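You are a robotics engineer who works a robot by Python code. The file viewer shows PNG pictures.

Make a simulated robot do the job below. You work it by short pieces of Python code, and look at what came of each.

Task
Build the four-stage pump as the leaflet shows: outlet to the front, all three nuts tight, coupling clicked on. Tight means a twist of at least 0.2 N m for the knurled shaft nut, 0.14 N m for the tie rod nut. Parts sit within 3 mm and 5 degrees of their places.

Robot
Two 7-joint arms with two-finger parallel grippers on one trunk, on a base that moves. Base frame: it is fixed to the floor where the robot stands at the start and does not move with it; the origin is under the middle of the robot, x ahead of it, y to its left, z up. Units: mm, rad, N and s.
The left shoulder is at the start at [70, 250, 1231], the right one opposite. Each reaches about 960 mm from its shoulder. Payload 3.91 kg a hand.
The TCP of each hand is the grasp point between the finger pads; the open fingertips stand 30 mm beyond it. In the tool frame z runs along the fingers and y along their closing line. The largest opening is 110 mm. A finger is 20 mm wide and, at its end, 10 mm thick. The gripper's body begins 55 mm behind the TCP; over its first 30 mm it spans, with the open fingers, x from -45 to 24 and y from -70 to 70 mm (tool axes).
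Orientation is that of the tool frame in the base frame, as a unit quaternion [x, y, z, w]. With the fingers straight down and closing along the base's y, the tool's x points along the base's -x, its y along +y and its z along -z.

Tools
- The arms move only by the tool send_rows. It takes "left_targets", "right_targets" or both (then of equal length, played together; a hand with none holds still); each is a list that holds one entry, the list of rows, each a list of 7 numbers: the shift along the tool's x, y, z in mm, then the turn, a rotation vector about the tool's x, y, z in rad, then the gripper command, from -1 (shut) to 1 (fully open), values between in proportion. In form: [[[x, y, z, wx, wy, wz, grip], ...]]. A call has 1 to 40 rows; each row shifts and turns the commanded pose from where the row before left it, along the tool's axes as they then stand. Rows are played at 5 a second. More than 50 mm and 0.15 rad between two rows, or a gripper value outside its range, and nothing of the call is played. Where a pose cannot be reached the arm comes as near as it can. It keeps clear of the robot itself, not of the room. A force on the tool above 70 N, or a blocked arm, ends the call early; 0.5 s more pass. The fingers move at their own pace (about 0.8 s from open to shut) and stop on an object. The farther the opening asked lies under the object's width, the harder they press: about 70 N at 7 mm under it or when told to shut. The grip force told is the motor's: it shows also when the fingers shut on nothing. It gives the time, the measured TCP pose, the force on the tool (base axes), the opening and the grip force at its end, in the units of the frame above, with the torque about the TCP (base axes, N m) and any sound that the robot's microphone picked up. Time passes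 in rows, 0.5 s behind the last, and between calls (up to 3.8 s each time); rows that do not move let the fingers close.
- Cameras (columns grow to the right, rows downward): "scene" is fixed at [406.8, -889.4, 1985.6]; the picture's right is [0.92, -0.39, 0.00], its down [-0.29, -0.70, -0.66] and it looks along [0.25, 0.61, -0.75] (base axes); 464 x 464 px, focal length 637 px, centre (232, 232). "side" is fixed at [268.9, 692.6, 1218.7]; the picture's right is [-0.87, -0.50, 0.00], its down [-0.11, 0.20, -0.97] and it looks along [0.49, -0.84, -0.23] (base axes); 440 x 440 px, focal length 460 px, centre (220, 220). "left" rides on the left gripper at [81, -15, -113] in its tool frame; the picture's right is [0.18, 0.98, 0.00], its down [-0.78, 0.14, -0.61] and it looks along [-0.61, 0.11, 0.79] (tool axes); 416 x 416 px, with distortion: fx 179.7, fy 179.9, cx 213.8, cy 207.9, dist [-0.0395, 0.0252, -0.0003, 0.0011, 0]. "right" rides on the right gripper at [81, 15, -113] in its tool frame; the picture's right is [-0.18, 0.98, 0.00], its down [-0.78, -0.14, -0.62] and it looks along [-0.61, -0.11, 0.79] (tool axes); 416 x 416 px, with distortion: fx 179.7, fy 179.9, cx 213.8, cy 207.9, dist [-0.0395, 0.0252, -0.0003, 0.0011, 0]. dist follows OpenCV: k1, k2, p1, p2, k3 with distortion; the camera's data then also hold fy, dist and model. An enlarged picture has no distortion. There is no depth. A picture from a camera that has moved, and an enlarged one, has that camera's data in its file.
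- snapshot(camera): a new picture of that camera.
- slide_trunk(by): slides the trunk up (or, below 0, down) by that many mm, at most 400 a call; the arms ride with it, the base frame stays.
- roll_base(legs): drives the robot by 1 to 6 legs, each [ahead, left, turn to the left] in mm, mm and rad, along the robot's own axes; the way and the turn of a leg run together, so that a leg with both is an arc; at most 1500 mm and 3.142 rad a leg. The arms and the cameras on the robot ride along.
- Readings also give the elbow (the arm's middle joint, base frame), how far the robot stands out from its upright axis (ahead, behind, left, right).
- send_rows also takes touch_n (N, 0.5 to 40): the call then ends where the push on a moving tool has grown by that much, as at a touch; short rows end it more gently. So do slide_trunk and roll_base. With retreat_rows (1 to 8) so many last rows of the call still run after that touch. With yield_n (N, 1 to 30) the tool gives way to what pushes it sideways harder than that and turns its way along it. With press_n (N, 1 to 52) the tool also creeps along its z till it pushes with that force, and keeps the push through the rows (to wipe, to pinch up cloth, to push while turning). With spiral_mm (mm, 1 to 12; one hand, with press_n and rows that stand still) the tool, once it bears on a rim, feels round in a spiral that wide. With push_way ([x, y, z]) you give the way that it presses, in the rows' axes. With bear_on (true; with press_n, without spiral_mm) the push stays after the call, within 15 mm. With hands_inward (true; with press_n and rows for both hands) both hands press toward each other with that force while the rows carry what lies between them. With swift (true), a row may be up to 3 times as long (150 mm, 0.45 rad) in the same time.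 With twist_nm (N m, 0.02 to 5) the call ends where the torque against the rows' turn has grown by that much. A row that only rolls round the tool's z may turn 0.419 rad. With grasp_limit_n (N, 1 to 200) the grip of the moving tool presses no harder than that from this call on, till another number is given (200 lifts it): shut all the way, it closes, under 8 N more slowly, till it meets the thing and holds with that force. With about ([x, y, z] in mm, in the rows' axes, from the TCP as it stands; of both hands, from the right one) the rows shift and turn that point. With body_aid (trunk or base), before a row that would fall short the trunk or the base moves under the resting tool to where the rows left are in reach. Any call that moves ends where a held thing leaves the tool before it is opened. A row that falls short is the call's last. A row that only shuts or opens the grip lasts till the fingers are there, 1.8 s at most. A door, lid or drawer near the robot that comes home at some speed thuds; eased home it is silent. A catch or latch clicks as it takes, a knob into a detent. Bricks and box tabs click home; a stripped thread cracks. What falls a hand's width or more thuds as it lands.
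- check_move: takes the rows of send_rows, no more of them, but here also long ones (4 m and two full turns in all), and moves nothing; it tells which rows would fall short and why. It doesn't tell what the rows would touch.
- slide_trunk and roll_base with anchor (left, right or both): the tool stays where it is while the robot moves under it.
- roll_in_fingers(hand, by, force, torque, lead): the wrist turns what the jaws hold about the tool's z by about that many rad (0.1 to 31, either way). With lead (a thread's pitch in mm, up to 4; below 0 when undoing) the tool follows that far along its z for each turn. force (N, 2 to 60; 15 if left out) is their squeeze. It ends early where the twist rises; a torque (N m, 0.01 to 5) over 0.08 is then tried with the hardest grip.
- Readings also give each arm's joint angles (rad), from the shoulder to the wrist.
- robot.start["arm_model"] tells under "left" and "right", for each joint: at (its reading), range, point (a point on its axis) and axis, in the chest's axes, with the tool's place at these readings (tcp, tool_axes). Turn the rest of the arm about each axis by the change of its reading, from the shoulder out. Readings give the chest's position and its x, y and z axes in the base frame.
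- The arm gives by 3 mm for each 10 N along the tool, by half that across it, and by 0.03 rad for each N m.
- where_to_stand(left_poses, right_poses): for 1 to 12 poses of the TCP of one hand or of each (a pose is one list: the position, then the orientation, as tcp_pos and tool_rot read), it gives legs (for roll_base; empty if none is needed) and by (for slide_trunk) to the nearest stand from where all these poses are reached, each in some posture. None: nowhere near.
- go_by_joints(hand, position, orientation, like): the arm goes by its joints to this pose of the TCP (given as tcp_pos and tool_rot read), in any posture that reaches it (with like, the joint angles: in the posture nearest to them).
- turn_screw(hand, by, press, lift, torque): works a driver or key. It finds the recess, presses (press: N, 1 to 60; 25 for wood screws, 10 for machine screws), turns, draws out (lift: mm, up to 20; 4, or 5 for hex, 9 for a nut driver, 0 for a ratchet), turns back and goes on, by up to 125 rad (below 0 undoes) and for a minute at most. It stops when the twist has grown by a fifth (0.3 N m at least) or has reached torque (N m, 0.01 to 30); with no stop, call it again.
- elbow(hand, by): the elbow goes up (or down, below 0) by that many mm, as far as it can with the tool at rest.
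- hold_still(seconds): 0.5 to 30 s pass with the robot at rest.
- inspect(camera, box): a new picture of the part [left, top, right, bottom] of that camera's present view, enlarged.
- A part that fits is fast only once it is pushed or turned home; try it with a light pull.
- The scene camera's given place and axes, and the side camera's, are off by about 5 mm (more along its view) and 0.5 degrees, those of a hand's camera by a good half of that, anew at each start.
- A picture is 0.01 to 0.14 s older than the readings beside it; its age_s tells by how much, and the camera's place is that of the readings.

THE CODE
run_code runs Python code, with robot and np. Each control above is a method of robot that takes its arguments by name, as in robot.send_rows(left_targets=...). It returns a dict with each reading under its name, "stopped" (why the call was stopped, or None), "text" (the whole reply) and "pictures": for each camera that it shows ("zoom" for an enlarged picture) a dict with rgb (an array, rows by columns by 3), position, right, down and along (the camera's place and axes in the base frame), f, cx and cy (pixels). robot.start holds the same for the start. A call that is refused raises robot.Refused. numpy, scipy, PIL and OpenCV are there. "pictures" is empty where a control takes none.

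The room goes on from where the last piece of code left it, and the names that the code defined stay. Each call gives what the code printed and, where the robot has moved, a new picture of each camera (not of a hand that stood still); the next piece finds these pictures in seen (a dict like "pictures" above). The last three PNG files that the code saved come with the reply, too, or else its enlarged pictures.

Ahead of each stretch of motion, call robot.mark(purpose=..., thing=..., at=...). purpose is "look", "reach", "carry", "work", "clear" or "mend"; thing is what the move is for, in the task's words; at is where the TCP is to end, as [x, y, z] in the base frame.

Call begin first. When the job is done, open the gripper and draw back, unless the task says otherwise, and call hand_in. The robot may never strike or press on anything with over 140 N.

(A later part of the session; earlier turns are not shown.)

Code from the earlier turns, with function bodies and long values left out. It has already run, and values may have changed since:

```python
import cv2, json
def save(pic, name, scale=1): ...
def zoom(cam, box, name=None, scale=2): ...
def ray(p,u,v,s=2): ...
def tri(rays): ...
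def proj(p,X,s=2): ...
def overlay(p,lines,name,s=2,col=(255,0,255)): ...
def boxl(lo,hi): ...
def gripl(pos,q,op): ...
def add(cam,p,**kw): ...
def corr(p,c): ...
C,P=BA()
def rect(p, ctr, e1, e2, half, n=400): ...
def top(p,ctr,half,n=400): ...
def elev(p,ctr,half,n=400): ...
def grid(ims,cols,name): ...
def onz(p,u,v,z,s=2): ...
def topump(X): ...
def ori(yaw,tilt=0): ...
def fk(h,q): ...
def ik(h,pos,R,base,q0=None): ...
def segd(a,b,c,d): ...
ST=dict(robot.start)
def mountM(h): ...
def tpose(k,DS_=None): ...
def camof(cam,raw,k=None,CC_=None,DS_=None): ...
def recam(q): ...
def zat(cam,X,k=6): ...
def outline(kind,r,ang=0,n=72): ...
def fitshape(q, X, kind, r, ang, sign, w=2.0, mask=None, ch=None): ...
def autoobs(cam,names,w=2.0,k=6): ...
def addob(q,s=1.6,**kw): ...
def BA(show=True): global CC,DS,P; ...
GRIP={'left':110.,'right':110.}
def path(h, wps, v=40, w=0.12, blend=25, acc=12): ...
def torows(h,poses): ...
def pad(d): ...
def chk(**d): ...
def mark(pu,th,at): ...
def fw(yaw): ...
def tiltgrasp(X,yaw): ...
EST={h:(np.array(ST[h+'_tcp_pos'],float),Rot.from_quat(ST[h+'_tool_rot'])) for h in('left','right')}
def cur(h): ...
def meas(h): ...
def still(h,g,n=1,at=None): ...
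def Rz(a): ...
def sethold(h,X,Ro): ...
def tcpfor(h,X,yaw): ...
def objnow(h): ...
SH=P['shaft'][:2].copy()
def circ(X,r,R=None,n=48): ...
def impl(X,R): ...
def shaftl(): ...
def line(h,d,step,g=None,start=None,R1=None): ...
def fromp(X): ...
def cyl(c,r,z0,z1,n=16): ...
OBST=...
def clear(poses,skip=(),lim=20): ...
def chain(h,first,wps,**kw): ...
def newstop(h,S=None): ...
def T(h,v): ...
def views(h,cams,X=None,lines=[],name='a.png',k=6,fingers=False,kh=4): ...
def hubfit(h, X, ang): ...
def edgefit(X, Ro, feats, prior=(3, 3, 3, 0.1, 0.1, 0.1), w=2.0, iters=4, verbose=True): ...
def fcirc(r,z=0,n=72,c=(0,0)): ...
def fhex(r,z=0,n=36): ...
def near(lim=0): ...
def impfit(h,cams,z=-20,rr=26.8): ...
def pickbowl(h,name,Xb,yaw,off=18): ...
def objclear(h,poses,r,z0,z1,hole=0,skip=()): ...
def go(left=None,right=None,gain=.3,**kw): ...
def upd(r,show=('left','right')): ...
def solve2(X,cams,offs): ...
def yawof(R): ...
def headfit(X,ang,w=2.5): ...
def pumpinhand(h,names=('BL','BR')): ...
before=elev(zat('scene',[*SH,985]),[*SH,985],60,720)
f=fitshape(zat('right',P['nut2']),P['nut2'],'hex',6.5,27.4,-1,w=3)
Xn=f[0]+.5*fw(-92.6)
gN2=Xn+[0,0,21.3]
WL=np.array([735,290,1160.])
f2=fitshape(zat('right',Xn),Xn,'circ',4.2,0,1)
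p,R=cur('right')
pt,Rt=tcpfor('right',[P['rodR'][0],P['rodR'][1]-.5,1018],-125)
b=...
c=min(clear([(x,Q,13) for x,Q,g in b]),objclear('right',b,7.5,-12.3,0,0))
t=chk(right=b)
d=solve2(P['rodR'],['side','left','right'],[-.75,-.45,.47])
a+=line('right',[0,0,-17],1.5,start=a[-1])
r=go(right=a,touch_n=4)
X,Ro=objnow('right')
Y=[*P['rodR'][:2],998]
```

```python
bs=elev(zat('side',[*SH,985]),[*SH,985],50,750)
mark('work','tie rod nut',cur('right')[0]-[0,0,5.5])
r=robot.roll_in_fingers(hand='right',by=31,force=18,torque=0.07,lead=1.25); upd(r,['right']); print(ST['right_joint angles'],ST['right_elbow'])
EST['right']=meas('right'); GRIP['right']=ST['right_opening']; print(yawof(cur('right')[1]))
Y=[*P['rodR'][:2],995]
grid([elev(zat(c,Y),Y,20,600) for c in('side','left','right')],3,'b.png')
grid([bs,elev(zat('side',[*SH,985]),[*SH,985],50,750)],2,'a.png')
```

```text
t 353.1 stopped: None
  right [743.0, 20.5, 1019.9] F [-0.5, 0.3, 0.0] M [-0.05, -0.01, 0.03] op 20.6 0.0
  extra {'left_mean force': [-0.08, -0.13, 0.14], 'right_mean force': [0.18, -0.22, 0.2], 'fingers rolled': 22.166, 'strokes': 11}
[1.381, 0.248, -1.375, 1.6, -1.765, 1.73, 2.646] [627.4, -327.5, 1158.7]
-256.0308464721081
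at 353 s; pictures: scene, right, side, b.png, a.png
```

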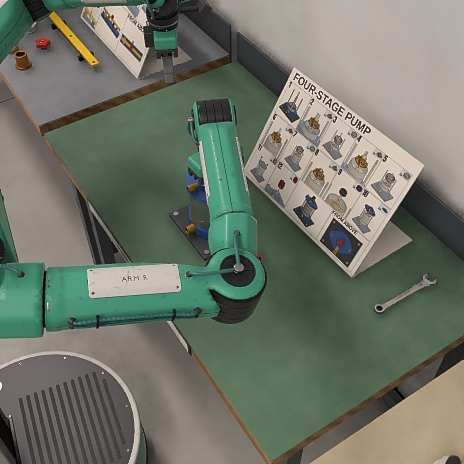

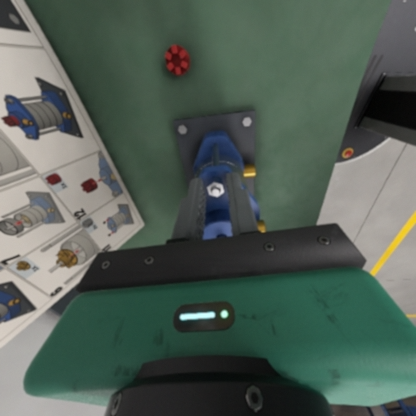

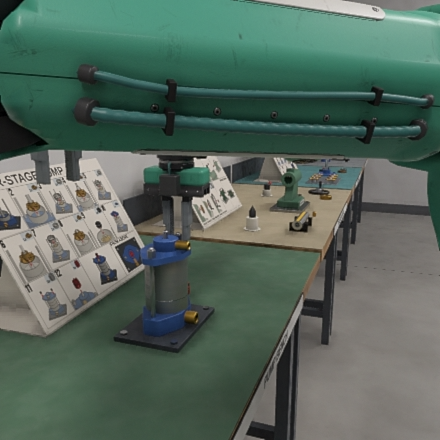

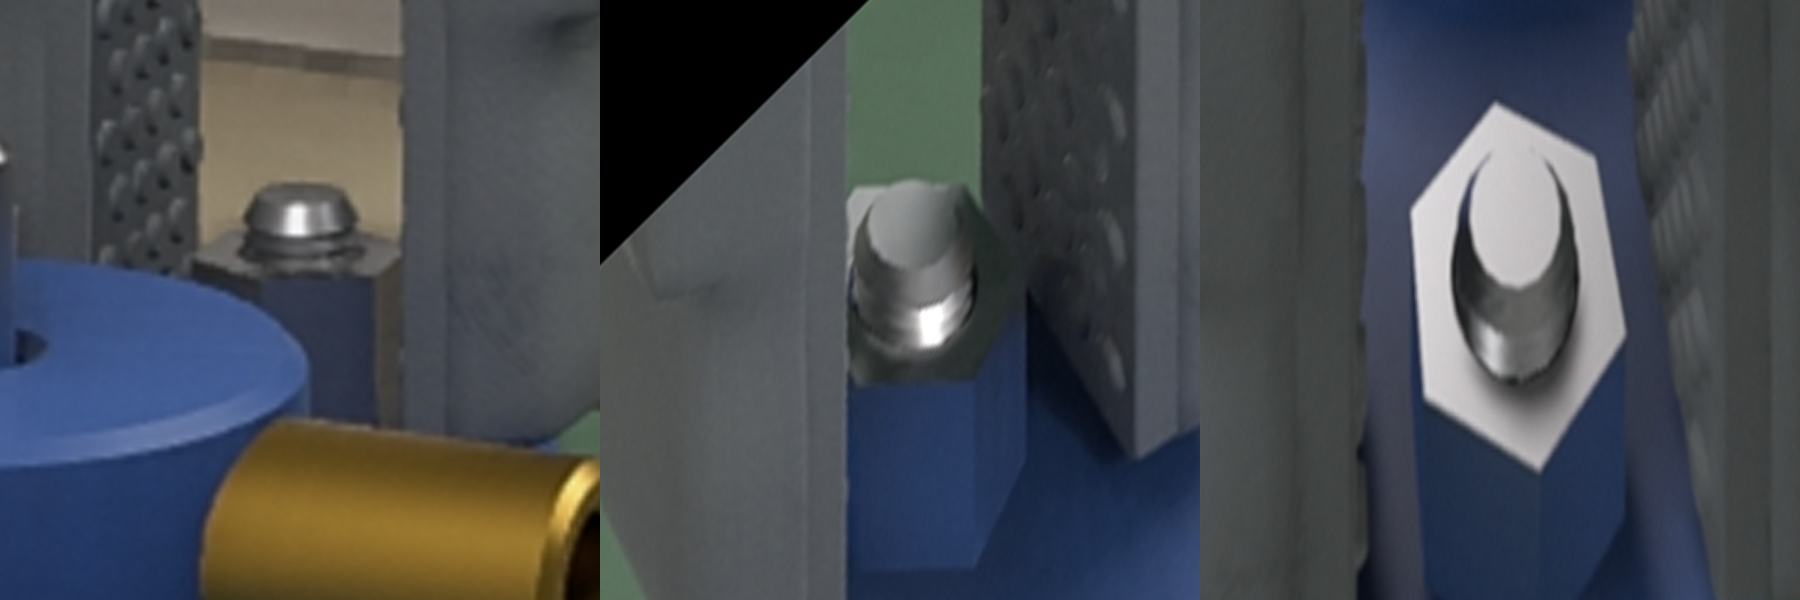

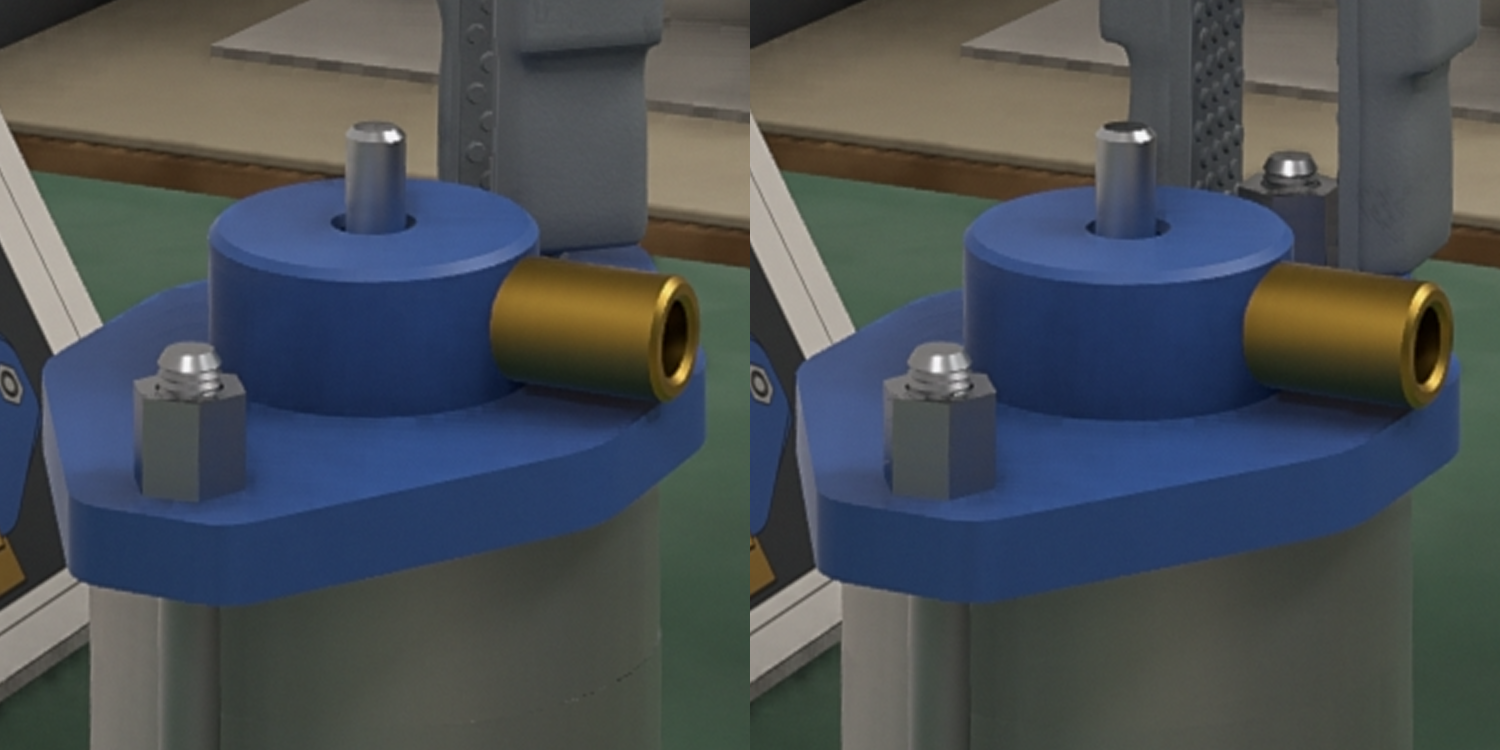

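```python
print(r['text'][-200:])
r=robot.roll_in_fingers(hand='right',by=10,force=18,torque=0.22,lead=1.25); upd(r,['right']); print(ST['right_joint angles'],ST['right_elbow']); print(r['text'][-200:])
EST['right']=meas('right'); GRIP['right']=ST['right_opening']; print(yawof(cur('right')[1]))
YL=[*P['rodL'][:2],995]
grid([elev(zat('side',YL),YL,20,600),elev(zat('side',Y),Y,20,600),elev(zat('right',Y),Y,20,600)],3,'b.png')
grid([bs,elev(zat('side',[*SH,985]),[*SH,985],50,750)],2,'a.png')
```

```text
5]
stands out: [671.0, 290.0, 639.0, 398.0]
chest position: [174.1, 2.0, 1230.0]
chest axes: [[1.0, 0.0001, -0.0042], [-0.0001, 1.0, -0.0011], [0.0042, 0.0011, 1.0]]
fingers rolled: 22.166
strokes: 11
t 380.4 stopped: the twist at the wrist rose to the torque asked for
  right [741.0, 20.2, 1020.5] F [-0.1, 0.0, -1.1] M [-0.01, 0.03, 0.01] op 21.0 0.0
  extra {'left_mean force': [-0.21, 0.04, -0.07], 'right_mean force': [0.34, -0.52, -0.28], 'fingers rolled': 4.468, 'strokes': 5}
[1.478, 0.265, -1.497, 1.604, -1.665, 1.623, -0.138] [629.1, -337.8, 1196.0]
sition: [174.1, 2.0, 1230.0]
chest axes: [[1.0, 0.0, -0.0042], [0.0, 1.0, -0.0011], [0.0042, 0.0011, 1.0]]
fingers rolled: 4.468
strokes: 5
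stopped: the twist at the wrist rose to the torque asked for
-95.67622621675477
at 380 s; pictures: scene, right, side, b.png, a.png
```

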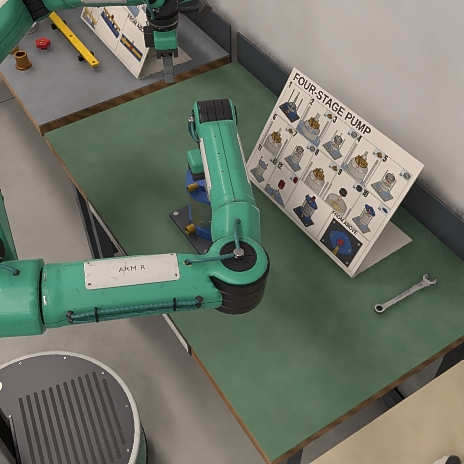

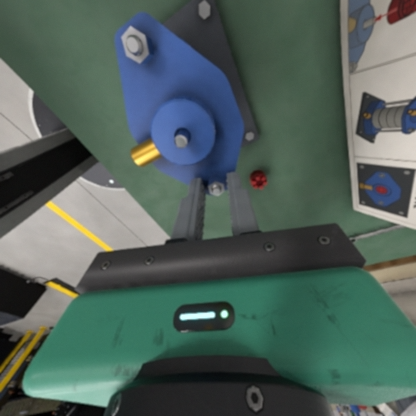

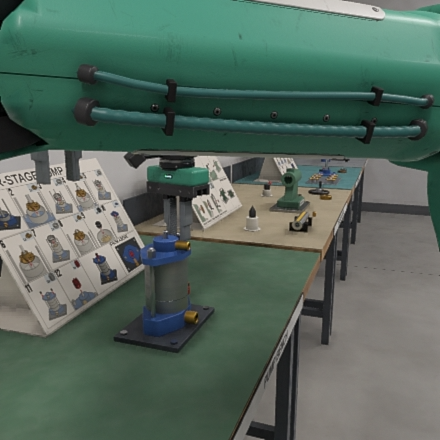

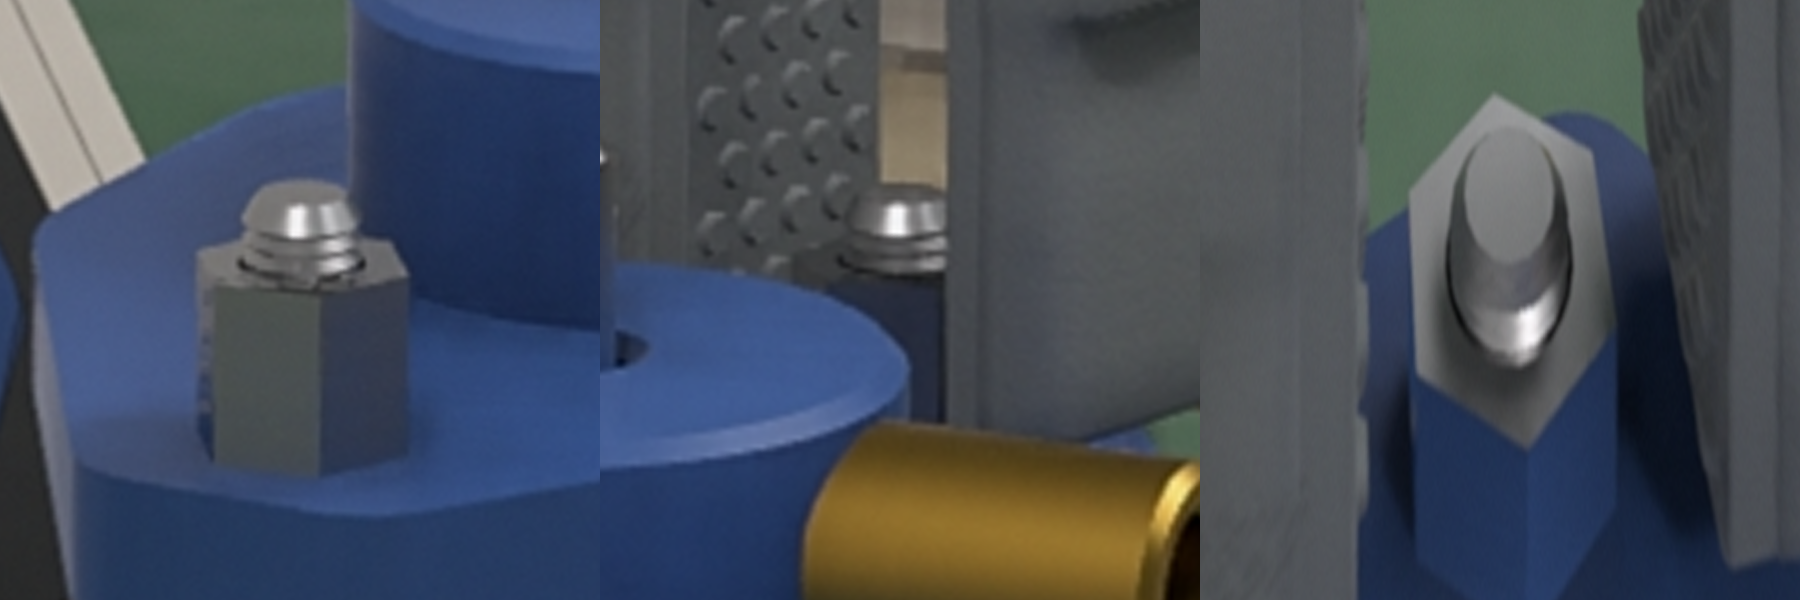

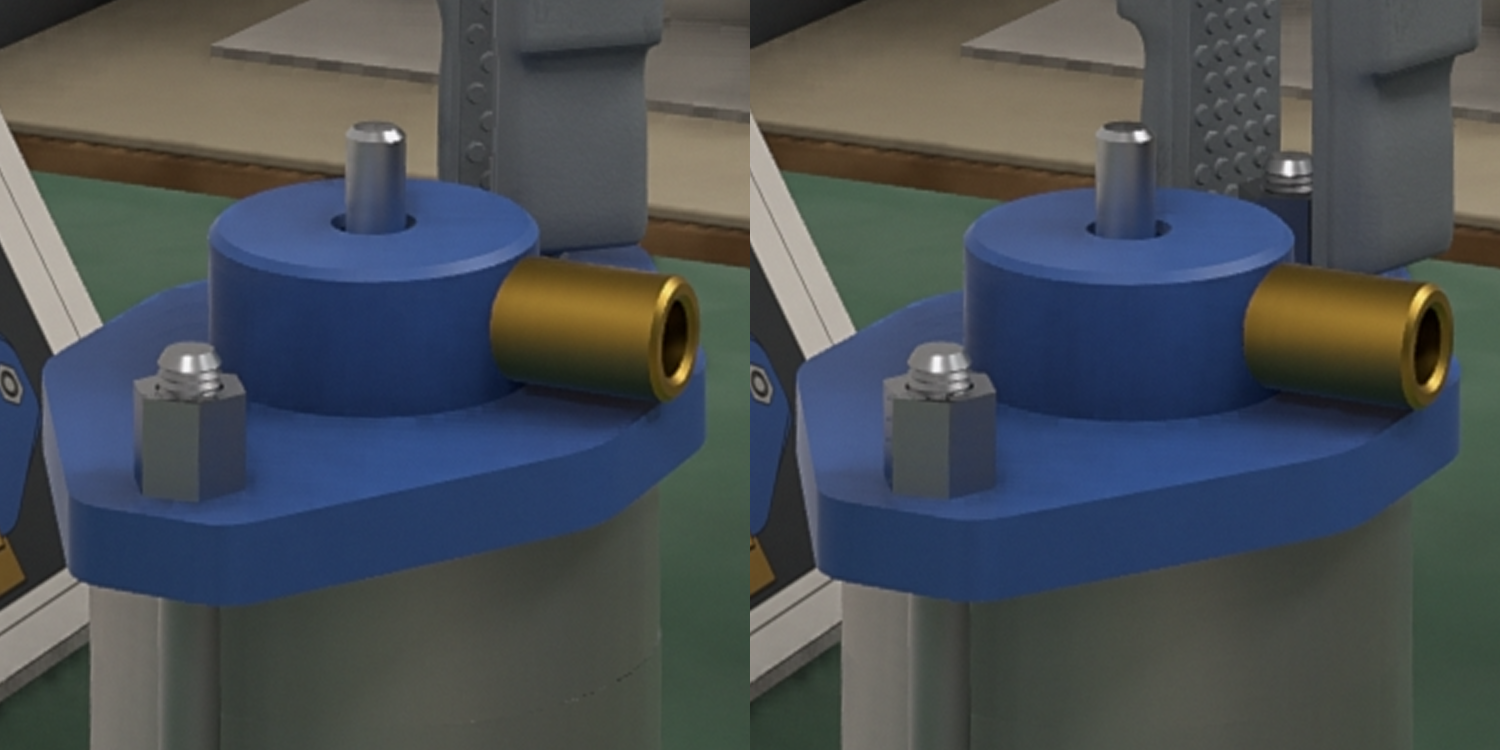

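```python
z=zoom('scene',[303,202,381,280]); 
def conv(uv): return (np.array(uv)/928*90+[295,180]-[303,202])/78*464-.5
src=np.float32([conv(u) for u in[(404,433),(658,664),(537,857),(290,622)]])  # BL,BR,FR,FL
dst=np.float32([[300-y*10,300-x*10] for x,y in[(47,71.8),(47,-71.8),(-47,-71.8),(-47,71.8)]])
im1=cv2.warpPerspective(np.asarray(z['rgb']).astype(np.uint8),cv2.getPerspectiveTransform(src,dst),(600,600),flags=cv2.INTER_CUBIC)
im2=top(zat('right',P['coup']),P['coup'],30,600); im3=top(zat('left',P['coup']),P['coup'],30,600)
grid([im1,im2,im3],3,'a.png')
```

```text
at 380 s; pictures: a.png
```

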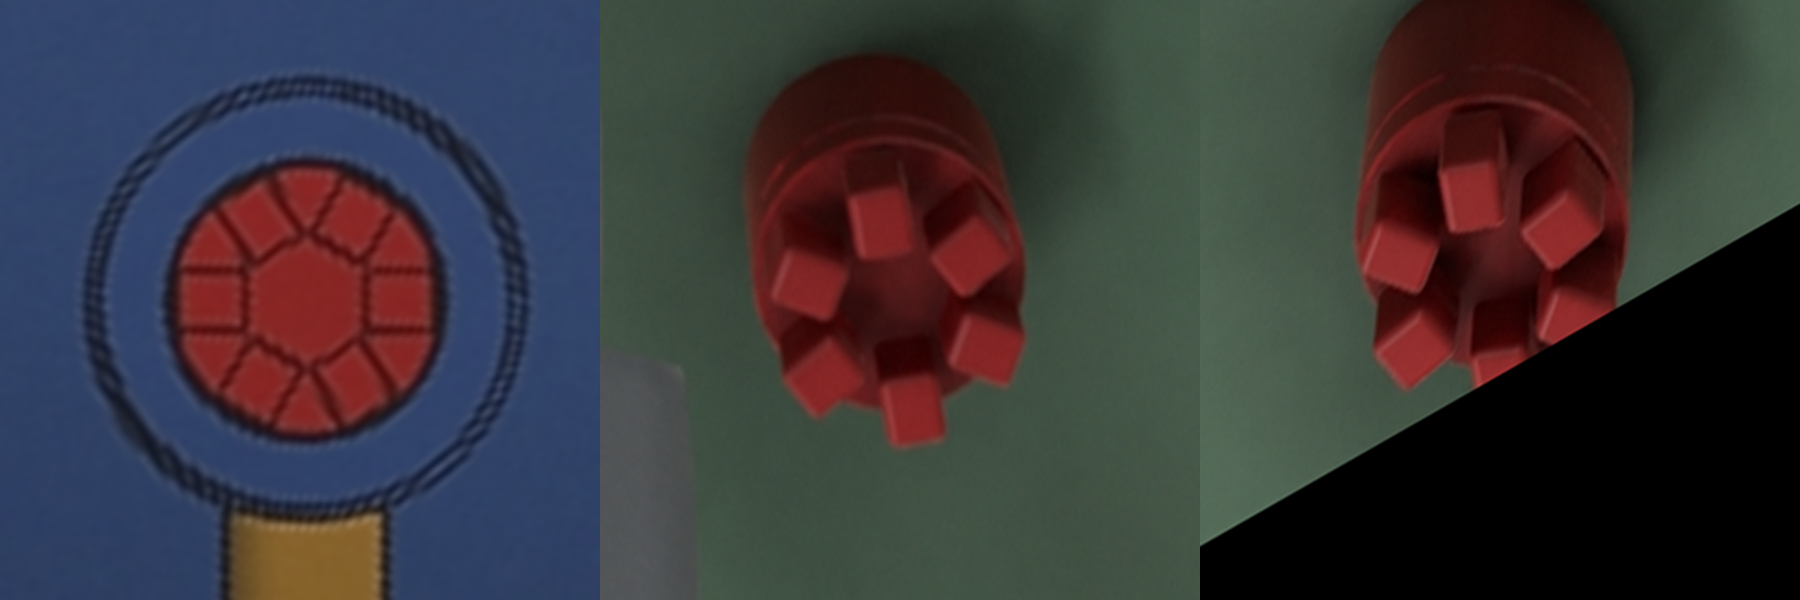

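```python
OBST['n2']=cyl(P['rodR'],7.5,986,997.5)
Xc=np.array([794.3,-70.5,861.6]); p,R=cur('right'); gC=np.array([Xc[0],Xc[1],874.3])
b=path('right',[(p+[0,0,32],None,21),([Xc[0],Xc[1],1046],ori(-169.7),44),(gC+[0,0,22],None,44)],v=26,w=.14,blend=16,acc=9)
c=clear(b); t=chk(right=b); mark('reach','coupling',gC)
def ftooth():
    pts=[];tan=[];nr=[]
    for i in range(6):
        Rk=Rz(60*i)
        for s in(-1.8,-.9,0,.9,1.8):
            for p_,n_ in(([9.4+s,3,0],[0,1,0]),([9.4+s,-3,0],[0,-1,0]),([6.2,s,0],[-1,0,0]),([12.6,s,0],[1,0,0])):
                pts.append(Rk.apply(p_)); nr.append(Rk.apply(n_)); tan.append(Rk.apply([-n_[1],n_[0],0]))
    return np.array(pts),np.array(tan),np.array(nr)
if t.startswith('every') and c>1.5:
    r=go(right=b)
    X,Ro=edgefit(Xc,Rz(100.3),[(zat('right',Xc),*ftooth(),(1,0,0),-1,None)],prior=(3,3,.01,1e-4,1e-4,.1),w=2); print(X,cur('right')[0])
    views('right',['side','right'],Xc,[circ(X,12.6),circ(X-[0,0,6],14),circ(X-[0,0,22.3],14)],fingers=True)
```

```text
clearance {'rodR': (5.3, 0), 'boss': (18.5, 0), 'plate': (13.5, 0), 'n2': (2.5, 0), 'coup': (7.7, 18)}
check: every row is in reach
t 384.6 stopped: None
  right [795.2, -71.3, 894.1] F [-0.1, 0.8, 0.6] M [-0.01, 0.02, 0.0] op 44.0 0.1
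  miss right [ 0.9 -0.8 -2.2] [ 0.14 -0.33  0.25] rows 19 q [1.297, 0.403, -1.541, 1.48, -1.82, 1.464, 0.901]
  fit d [-2.6   0.15 -0.  ] rot deg [-0.    0.   -2.41] med 0.164 [119]
[791.701  -70.3546 861.6   ] [794.57 -70.74 895.64]
at 385 s; pictures: scene, right, side, a.png
```

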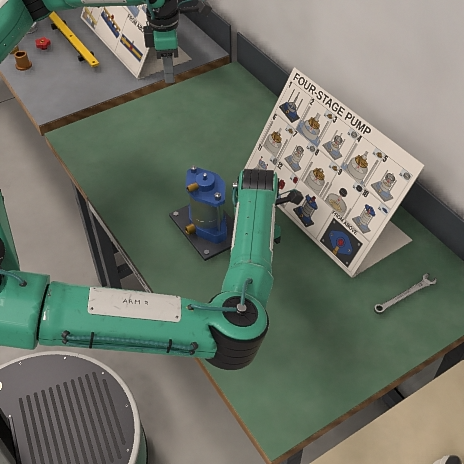

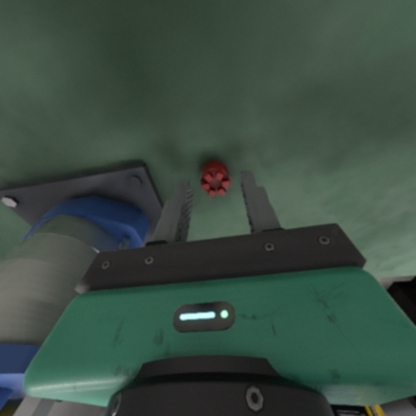

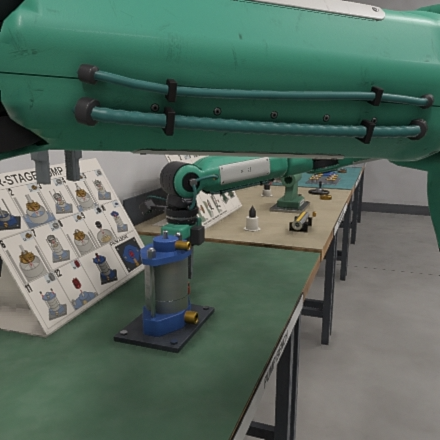

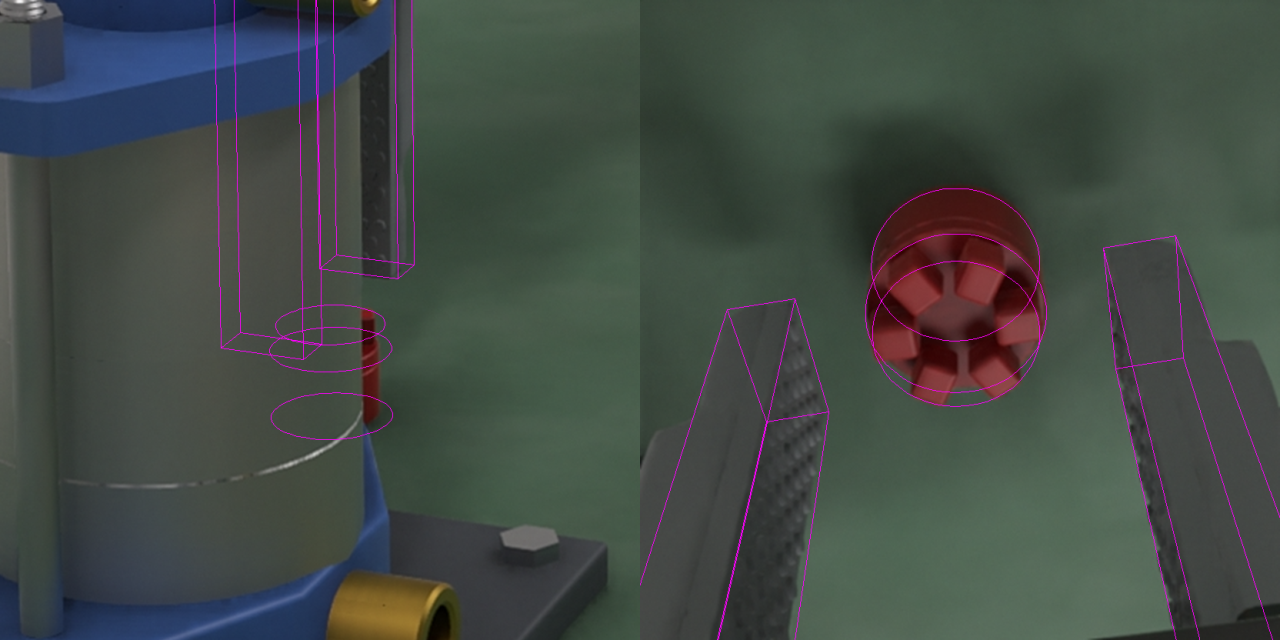

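```python
Xc=np.array([793.0,-70.2,863.0]); gC=np.array([Xc[0],Xc[1],875.3])
b=line('right',gC-cur('right')[0],7,g=38,R1=ori(-169.7)); b+=still('right',0,1,b[-1])
r=go(right=b,grasp_limit_n=60); assert 23<ST['right_opening']<29.5
sethold('right',Xc+cur('right')[0]-gC,Rz(100.3)); del OBST['coup']
p,R=cur('right'); pt,Rt=tcpfor('right',[SH[0]-.5,SH[1]-.7,1046],100.1)
b=path('right',[([p[0],p[1],pt[2]+10],None,0),(pt+[0,0,12],Rt,0),(pt,None,0)],v=30,blend=45,acc=9)
c=min(clear([(x,Q,27) for x,Q,g in b]),objclear('right',b,14,-23,0,0)); t=chk(right=b); mark('carry','coupling',pt)
if t.startswith('every') and c>3:
    r=go(right=b); print(objnow('right')[0])
    Y=[*SH,1026]
    grid([elev(zat(c,Y),Y,25,600) for c in('side','left','right')],3,'b.png')
```

```text
t 386.6 stopped: None
  right [793.1, -70.7, 875.5] F [0.4, -0.1, -0.6] M [-0.02, 0.02, 0.0] op 26.1 55.6
  miss right [ 0.1 -0.5  0.2] [ 0.   -0.   -0.09] rows 4 q [1.272, 0.393, -1.553, 1.459, -1.838, 1.443, 0.904]
held [ 0.  -0.  12.3]
clearance {'plate': (15.3, 2), 'shaft': (14.0, 14)}
part clearance {'shaft': (5.5, 14), 'boss': (19.7, 14)}
check: every row is in reach
t 390.0 stopped: None
  right [732.5, 71.3, 1059.6] F [0.5, 0.2, -0.5] M [0.01, -0.01, 0.02] op 26.1 55.7
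  miss right [-0.3   0.42  1.3 ] [ 0.35 -0.08 -0.09] rows 15 q [1.503, 0.145, -1.431, 1.532, -1.648, 1.689, 1.201]
[ 732.712    71.0272 1046.39  ]
at 390 s; pictures: scene, right, side, b.png
```

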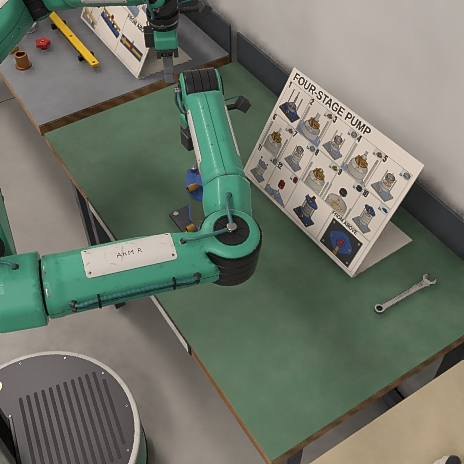

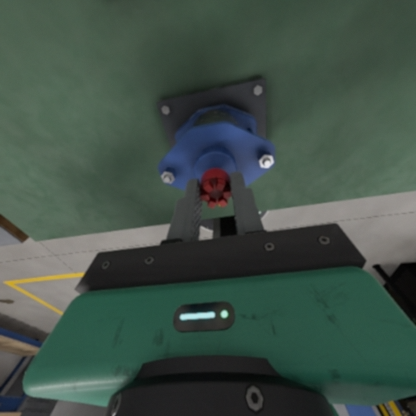

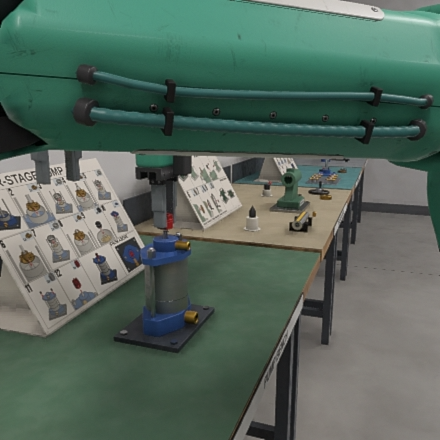

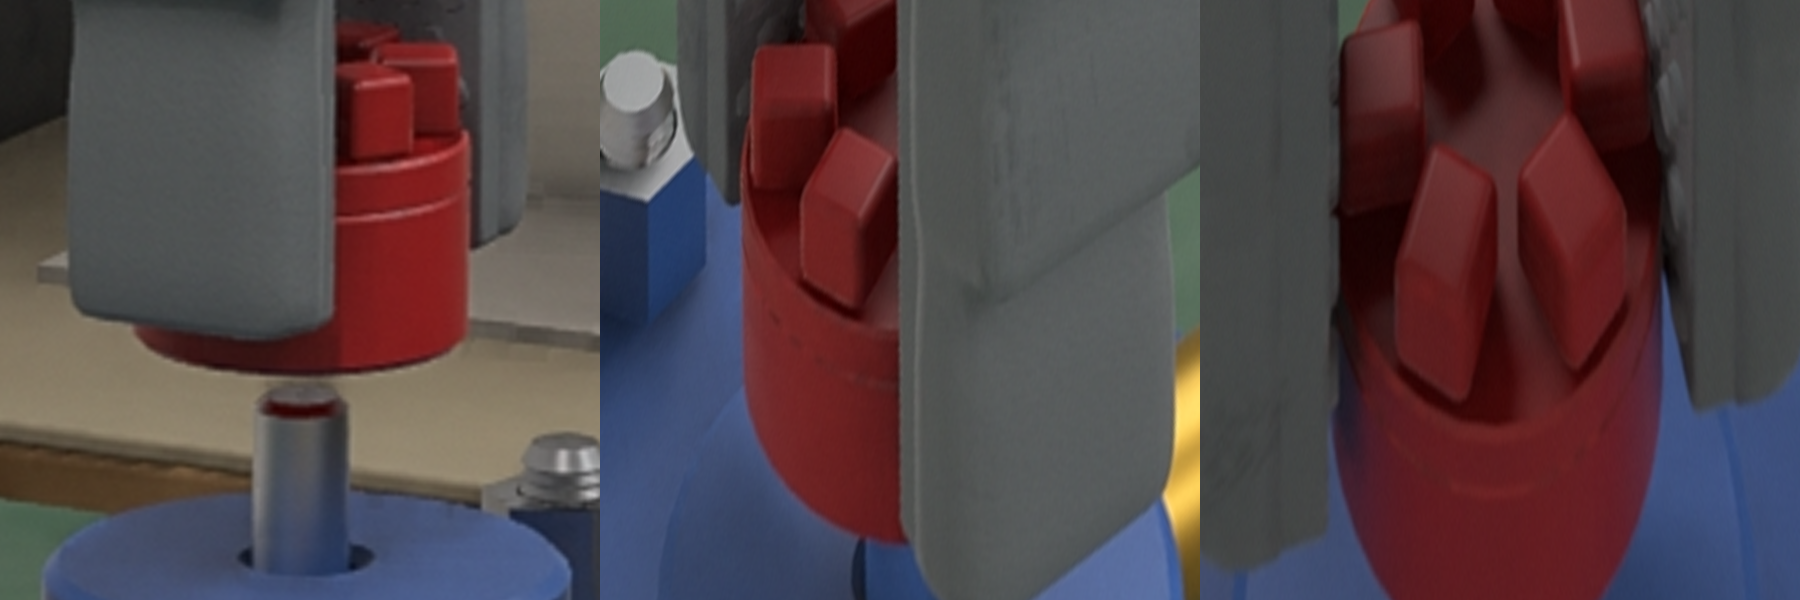

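```python
d=solve2(P['shaft'],['side','left'],[0,-.25]); print(d)
a=line('right',[-d[0],-d[1],-3],4); a+=line('right',[0,0,-19],1.6,start=a[-1])
mark('work','coupling',a[-1][0]+[0,0,3])
r=go(right=a,touch_n=6); print(objnow('right')[0]); print(r['text'][-250:])
Y=[*SH,1016]
grid([elev(zat(c,Y),Y,25,600) for c in('side','left','right')],3,'b.png')
```

```text
[ 0.1748 -0.2338]
t 392.3 stopped: stopped in row 9 (right hand): the force on the tool changed by as much as was asked; the commanded pose now lies on the row's line, as far along as the tool got
  right [732.5, 70.0, 1047.3] F [-2.5, -1.0, -2.6] M [-0.05, 0.09, 0.0] op 26.1 55.6
  miss right [-0.03 -1.24  0.  ] [0.11 0.16 0.17] rows 13 q [1.489, 0.145, -1.442, 1.529, -1.658, 1.679, 1.197]
[ 732.5174   70.8968 1034.9989]
2, 1229.9]
chest axes: [[1.0, 0.0, -0.0041], [0.0, 1.0, -0.0013], [0.0041, 0.0013, 1.0]]
stopped in row 9 (right hand): the force on the tool changed by as much as was asked; the commanded pose now lies on the row's line, as far along as the tool got
at 392 s; pictures: scene, right, side, b.png
```

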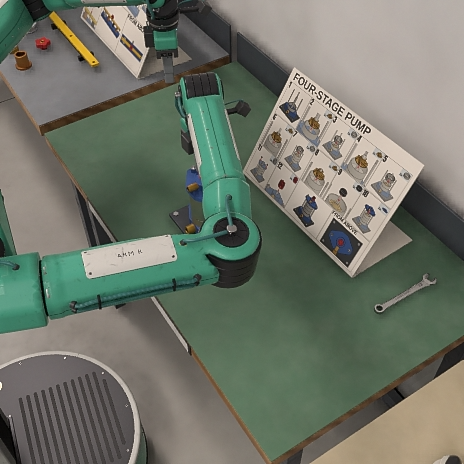

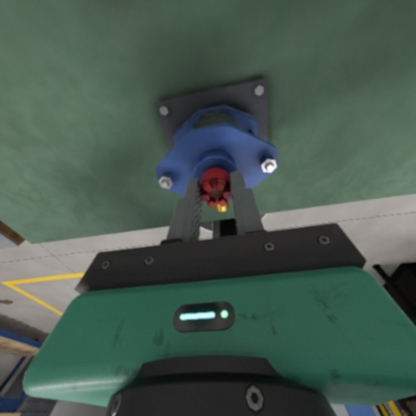

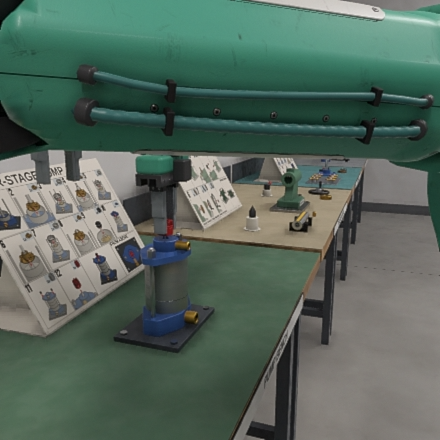

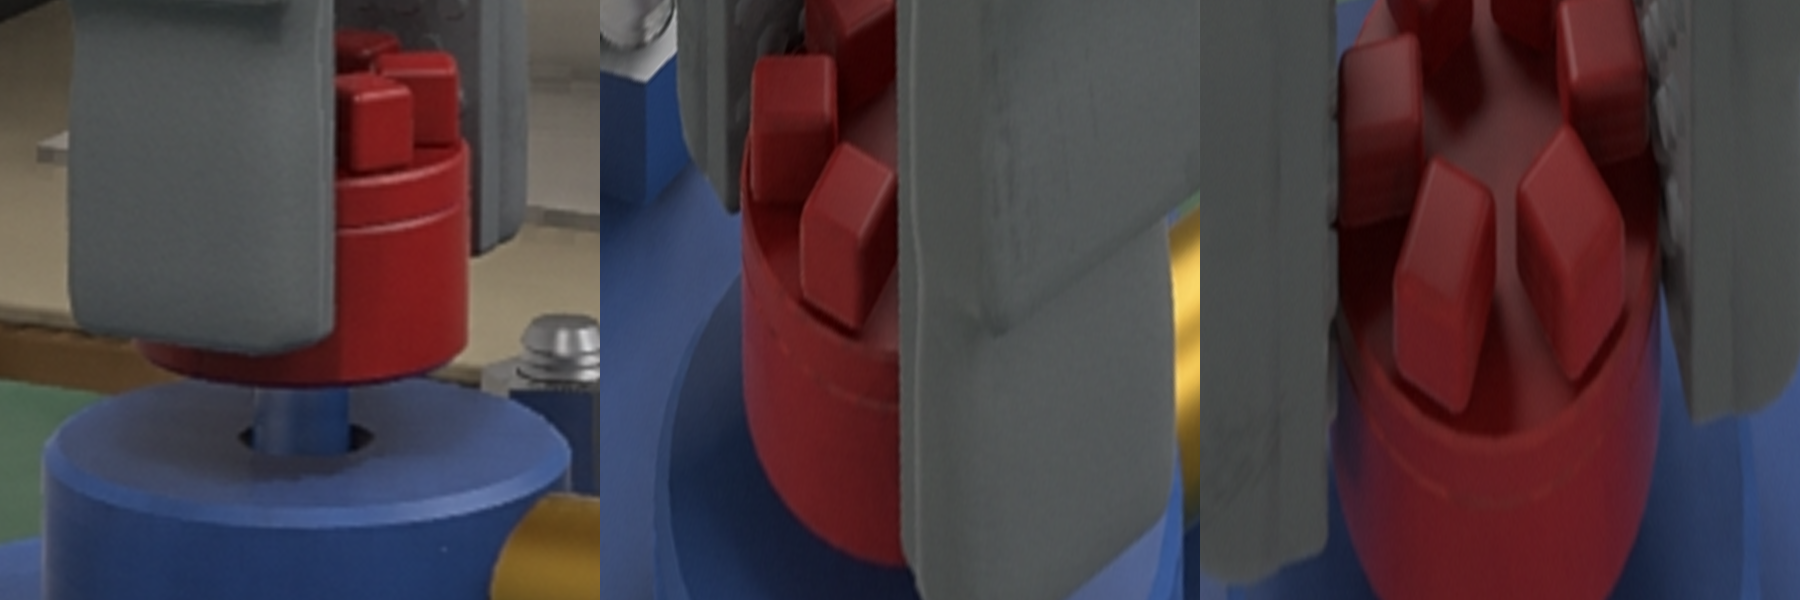

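```python
a=line('right',[0,0,-17],1.5)
r=go(right=a,touch_n=32); print(objnow('right')[0]); print(r['text'][-350:])
grid([elev(zat(c,Y),Y,25,600) for c in('side','left','right')],3,'b.png')
```

```text
t 394.9 stopped: None
  right [733.5, 70.2, 1041.1] F [-2.8, -2.5, 15.7] M [-0.09, 0.11, 0.03] op 26.1 55.3
  extra {'heard': 'snap'}
  miss right [ 0.98 -0.67 10.8 ] [ 0.22 -0.22  0.12] rows 12 q [1.478, 0.145, -1.45, 1.527, -1.67, 1.667, 1.194]
[ 733.5093   70.2443 1028.8001]
ow: [639.7, -290.3, 1197.2]
right joints allow a turn about the tool's z of: [1.92, -4.189]
trunk travel left (down, up): [-666.0, 274.0]
robot x, y, heading: [169.5, 1.5, 0.005]
stands out: [670.0, 290.0, 638.0, 353.0]
chest position: [173.4, 1.4, 1230.2]
chest axes: [[1.0, -0.0001, -0.0024], [0.0, 1.0, -0.0009], [0.0024, 0.0009, 1.0]]
heard: snap
at 395 s; pictures: scene, right, side, b.png
```

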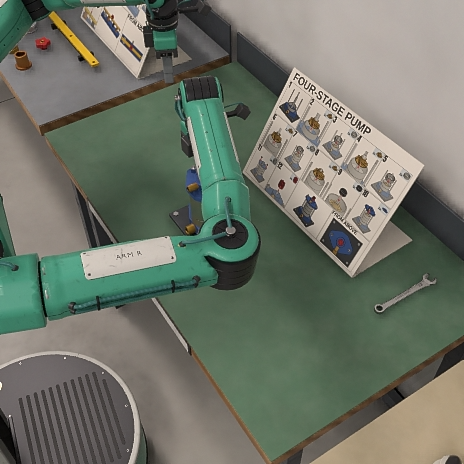

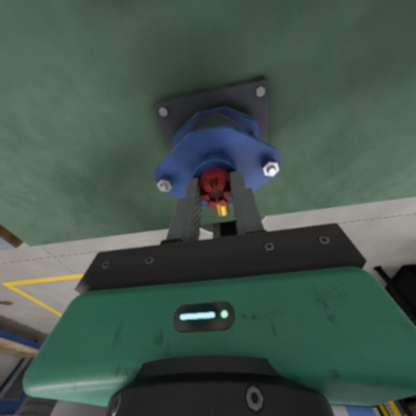

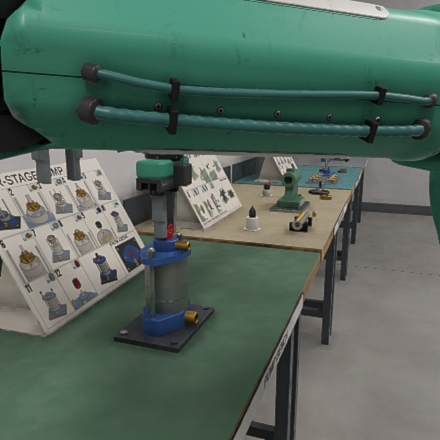

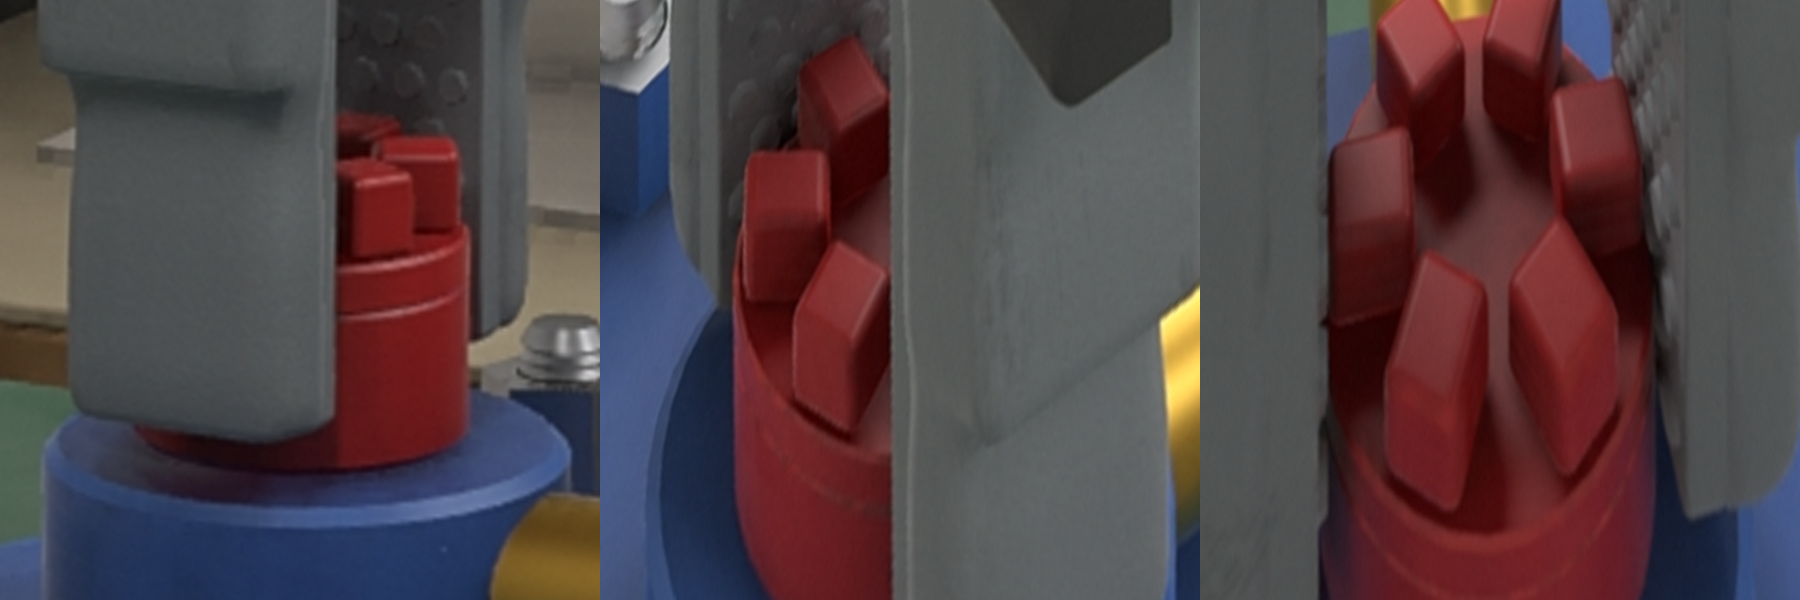

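```python
mark('work','coupling',cur('right')[0])
def raw_up(dz,n): 
    r=robot.send_rows(right_targets=[[[0,0,-dz/n,0,0,0,-1]]*n]); upd(r,['right']); EST['right']=meas('right'); return ST['right_ft_force'][2]
F=raw_up(7,3); tot=7
while F>-4 and tot<13.5:
    dz=float(np.clip((F+5.5)*.35,1,5)); F=raw_up(dz,2); tot+=dz
print(tot)
grid([elev(zat(c,Y),Y,25,600) for c in('side','left')],2,'b.png')
```

```text
t 395.7 stopped: None
  right [733.6, 70.2, 1041.1] F [-3.5, -1.5, 3.8] M [-0.02, 0.11, -0.01] op 26.1 55.3
t 396.4 stopped: None
  right [733.7, 70.3, 1041.1] F [-3.3, -1.3, -4.7] M [-0.02, 0.04, -0.01] op 26.1 55.2
10.254999999999999
at 396 s; pictures: scene, side, b.png
```

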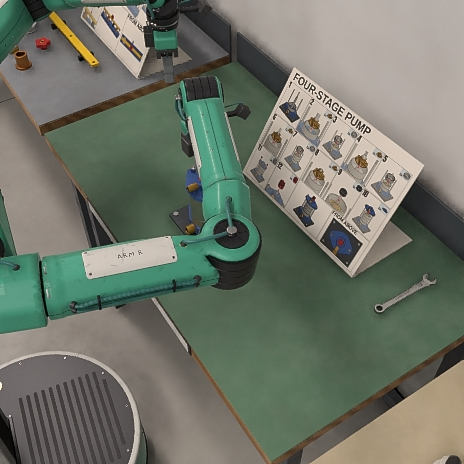

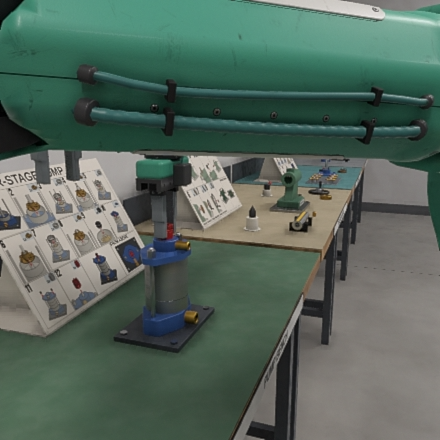

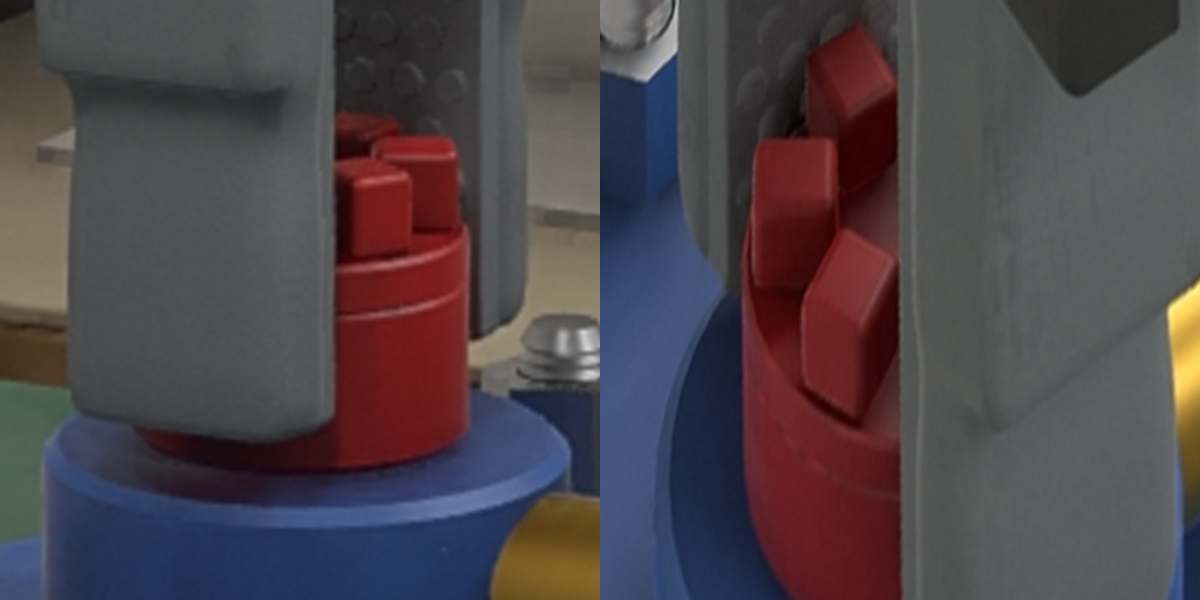

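```python
WR=np.array([720,-320,1140.]); mark('clear','coupling',WR)
OBST['coup']=cyl(SH,14,1005,1029)
r=go(right=still('right',44))
p,R=cur('right')
b=path('right',[(p+[0,0,65],None,50),(WR,None,70)],v=34,blend=28,acc=10)
c=clear(b); t=chk(right=b)
if c>3 and t.startswith('every'): r=go(right=b)
print(ST['left_opening'],ST['left_tcp_pos'])
L=[circ([*SH,z],38) for z in(902.5,927,951.3,975.6)]
views('left',['scene','side'],[*SH,940],[],k=3.2)
grid([elev(zat(c,[*SH,960],4.5),[*SH,960],80,800) for c in('scene','side')],2,'b.png')
```

```text
t 397.9 stopped: None
  right [733.8, 70.0, 1041.3] F [0.3, -0.4, 0.7] M [0.0, 0.0, 0.01] op 44.6 0.0
  extra {'left_mean force': [0.07, 0.13, 0.09], 'right_mean force': [0.6, 0.12, -0.42]}
  miss right [ 0.1 -0.3  0.2] [-0.1  -0.12 -0.  ] rows 1 q [1.482, 0.147, -1.45, 1.532, -1.667, 1.67, 1.197]
clearance {'shaft': (17.4, 0), 'boss': (16.1, 0), 'coup': (7.3, 0)}
check: every row is in reach
t 402.3 stopped: None
  right [718.1, -318.5, 1139.9] F [0.7, 0.8, -0.5] M [0.02, 0.03, -0.02] op 69.2 0.1
  miss right [-1.9  1.5 -0.1] [0.02 0.15 0.11] rows 17 q [1.607, 1.014, -1.346, 1.869, -1.477, 1.806, 0.689]
28.9 [736.3, 288.4, 1160.0]
at 402 s; pictures: scene, right, side, a.png, b.png
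```

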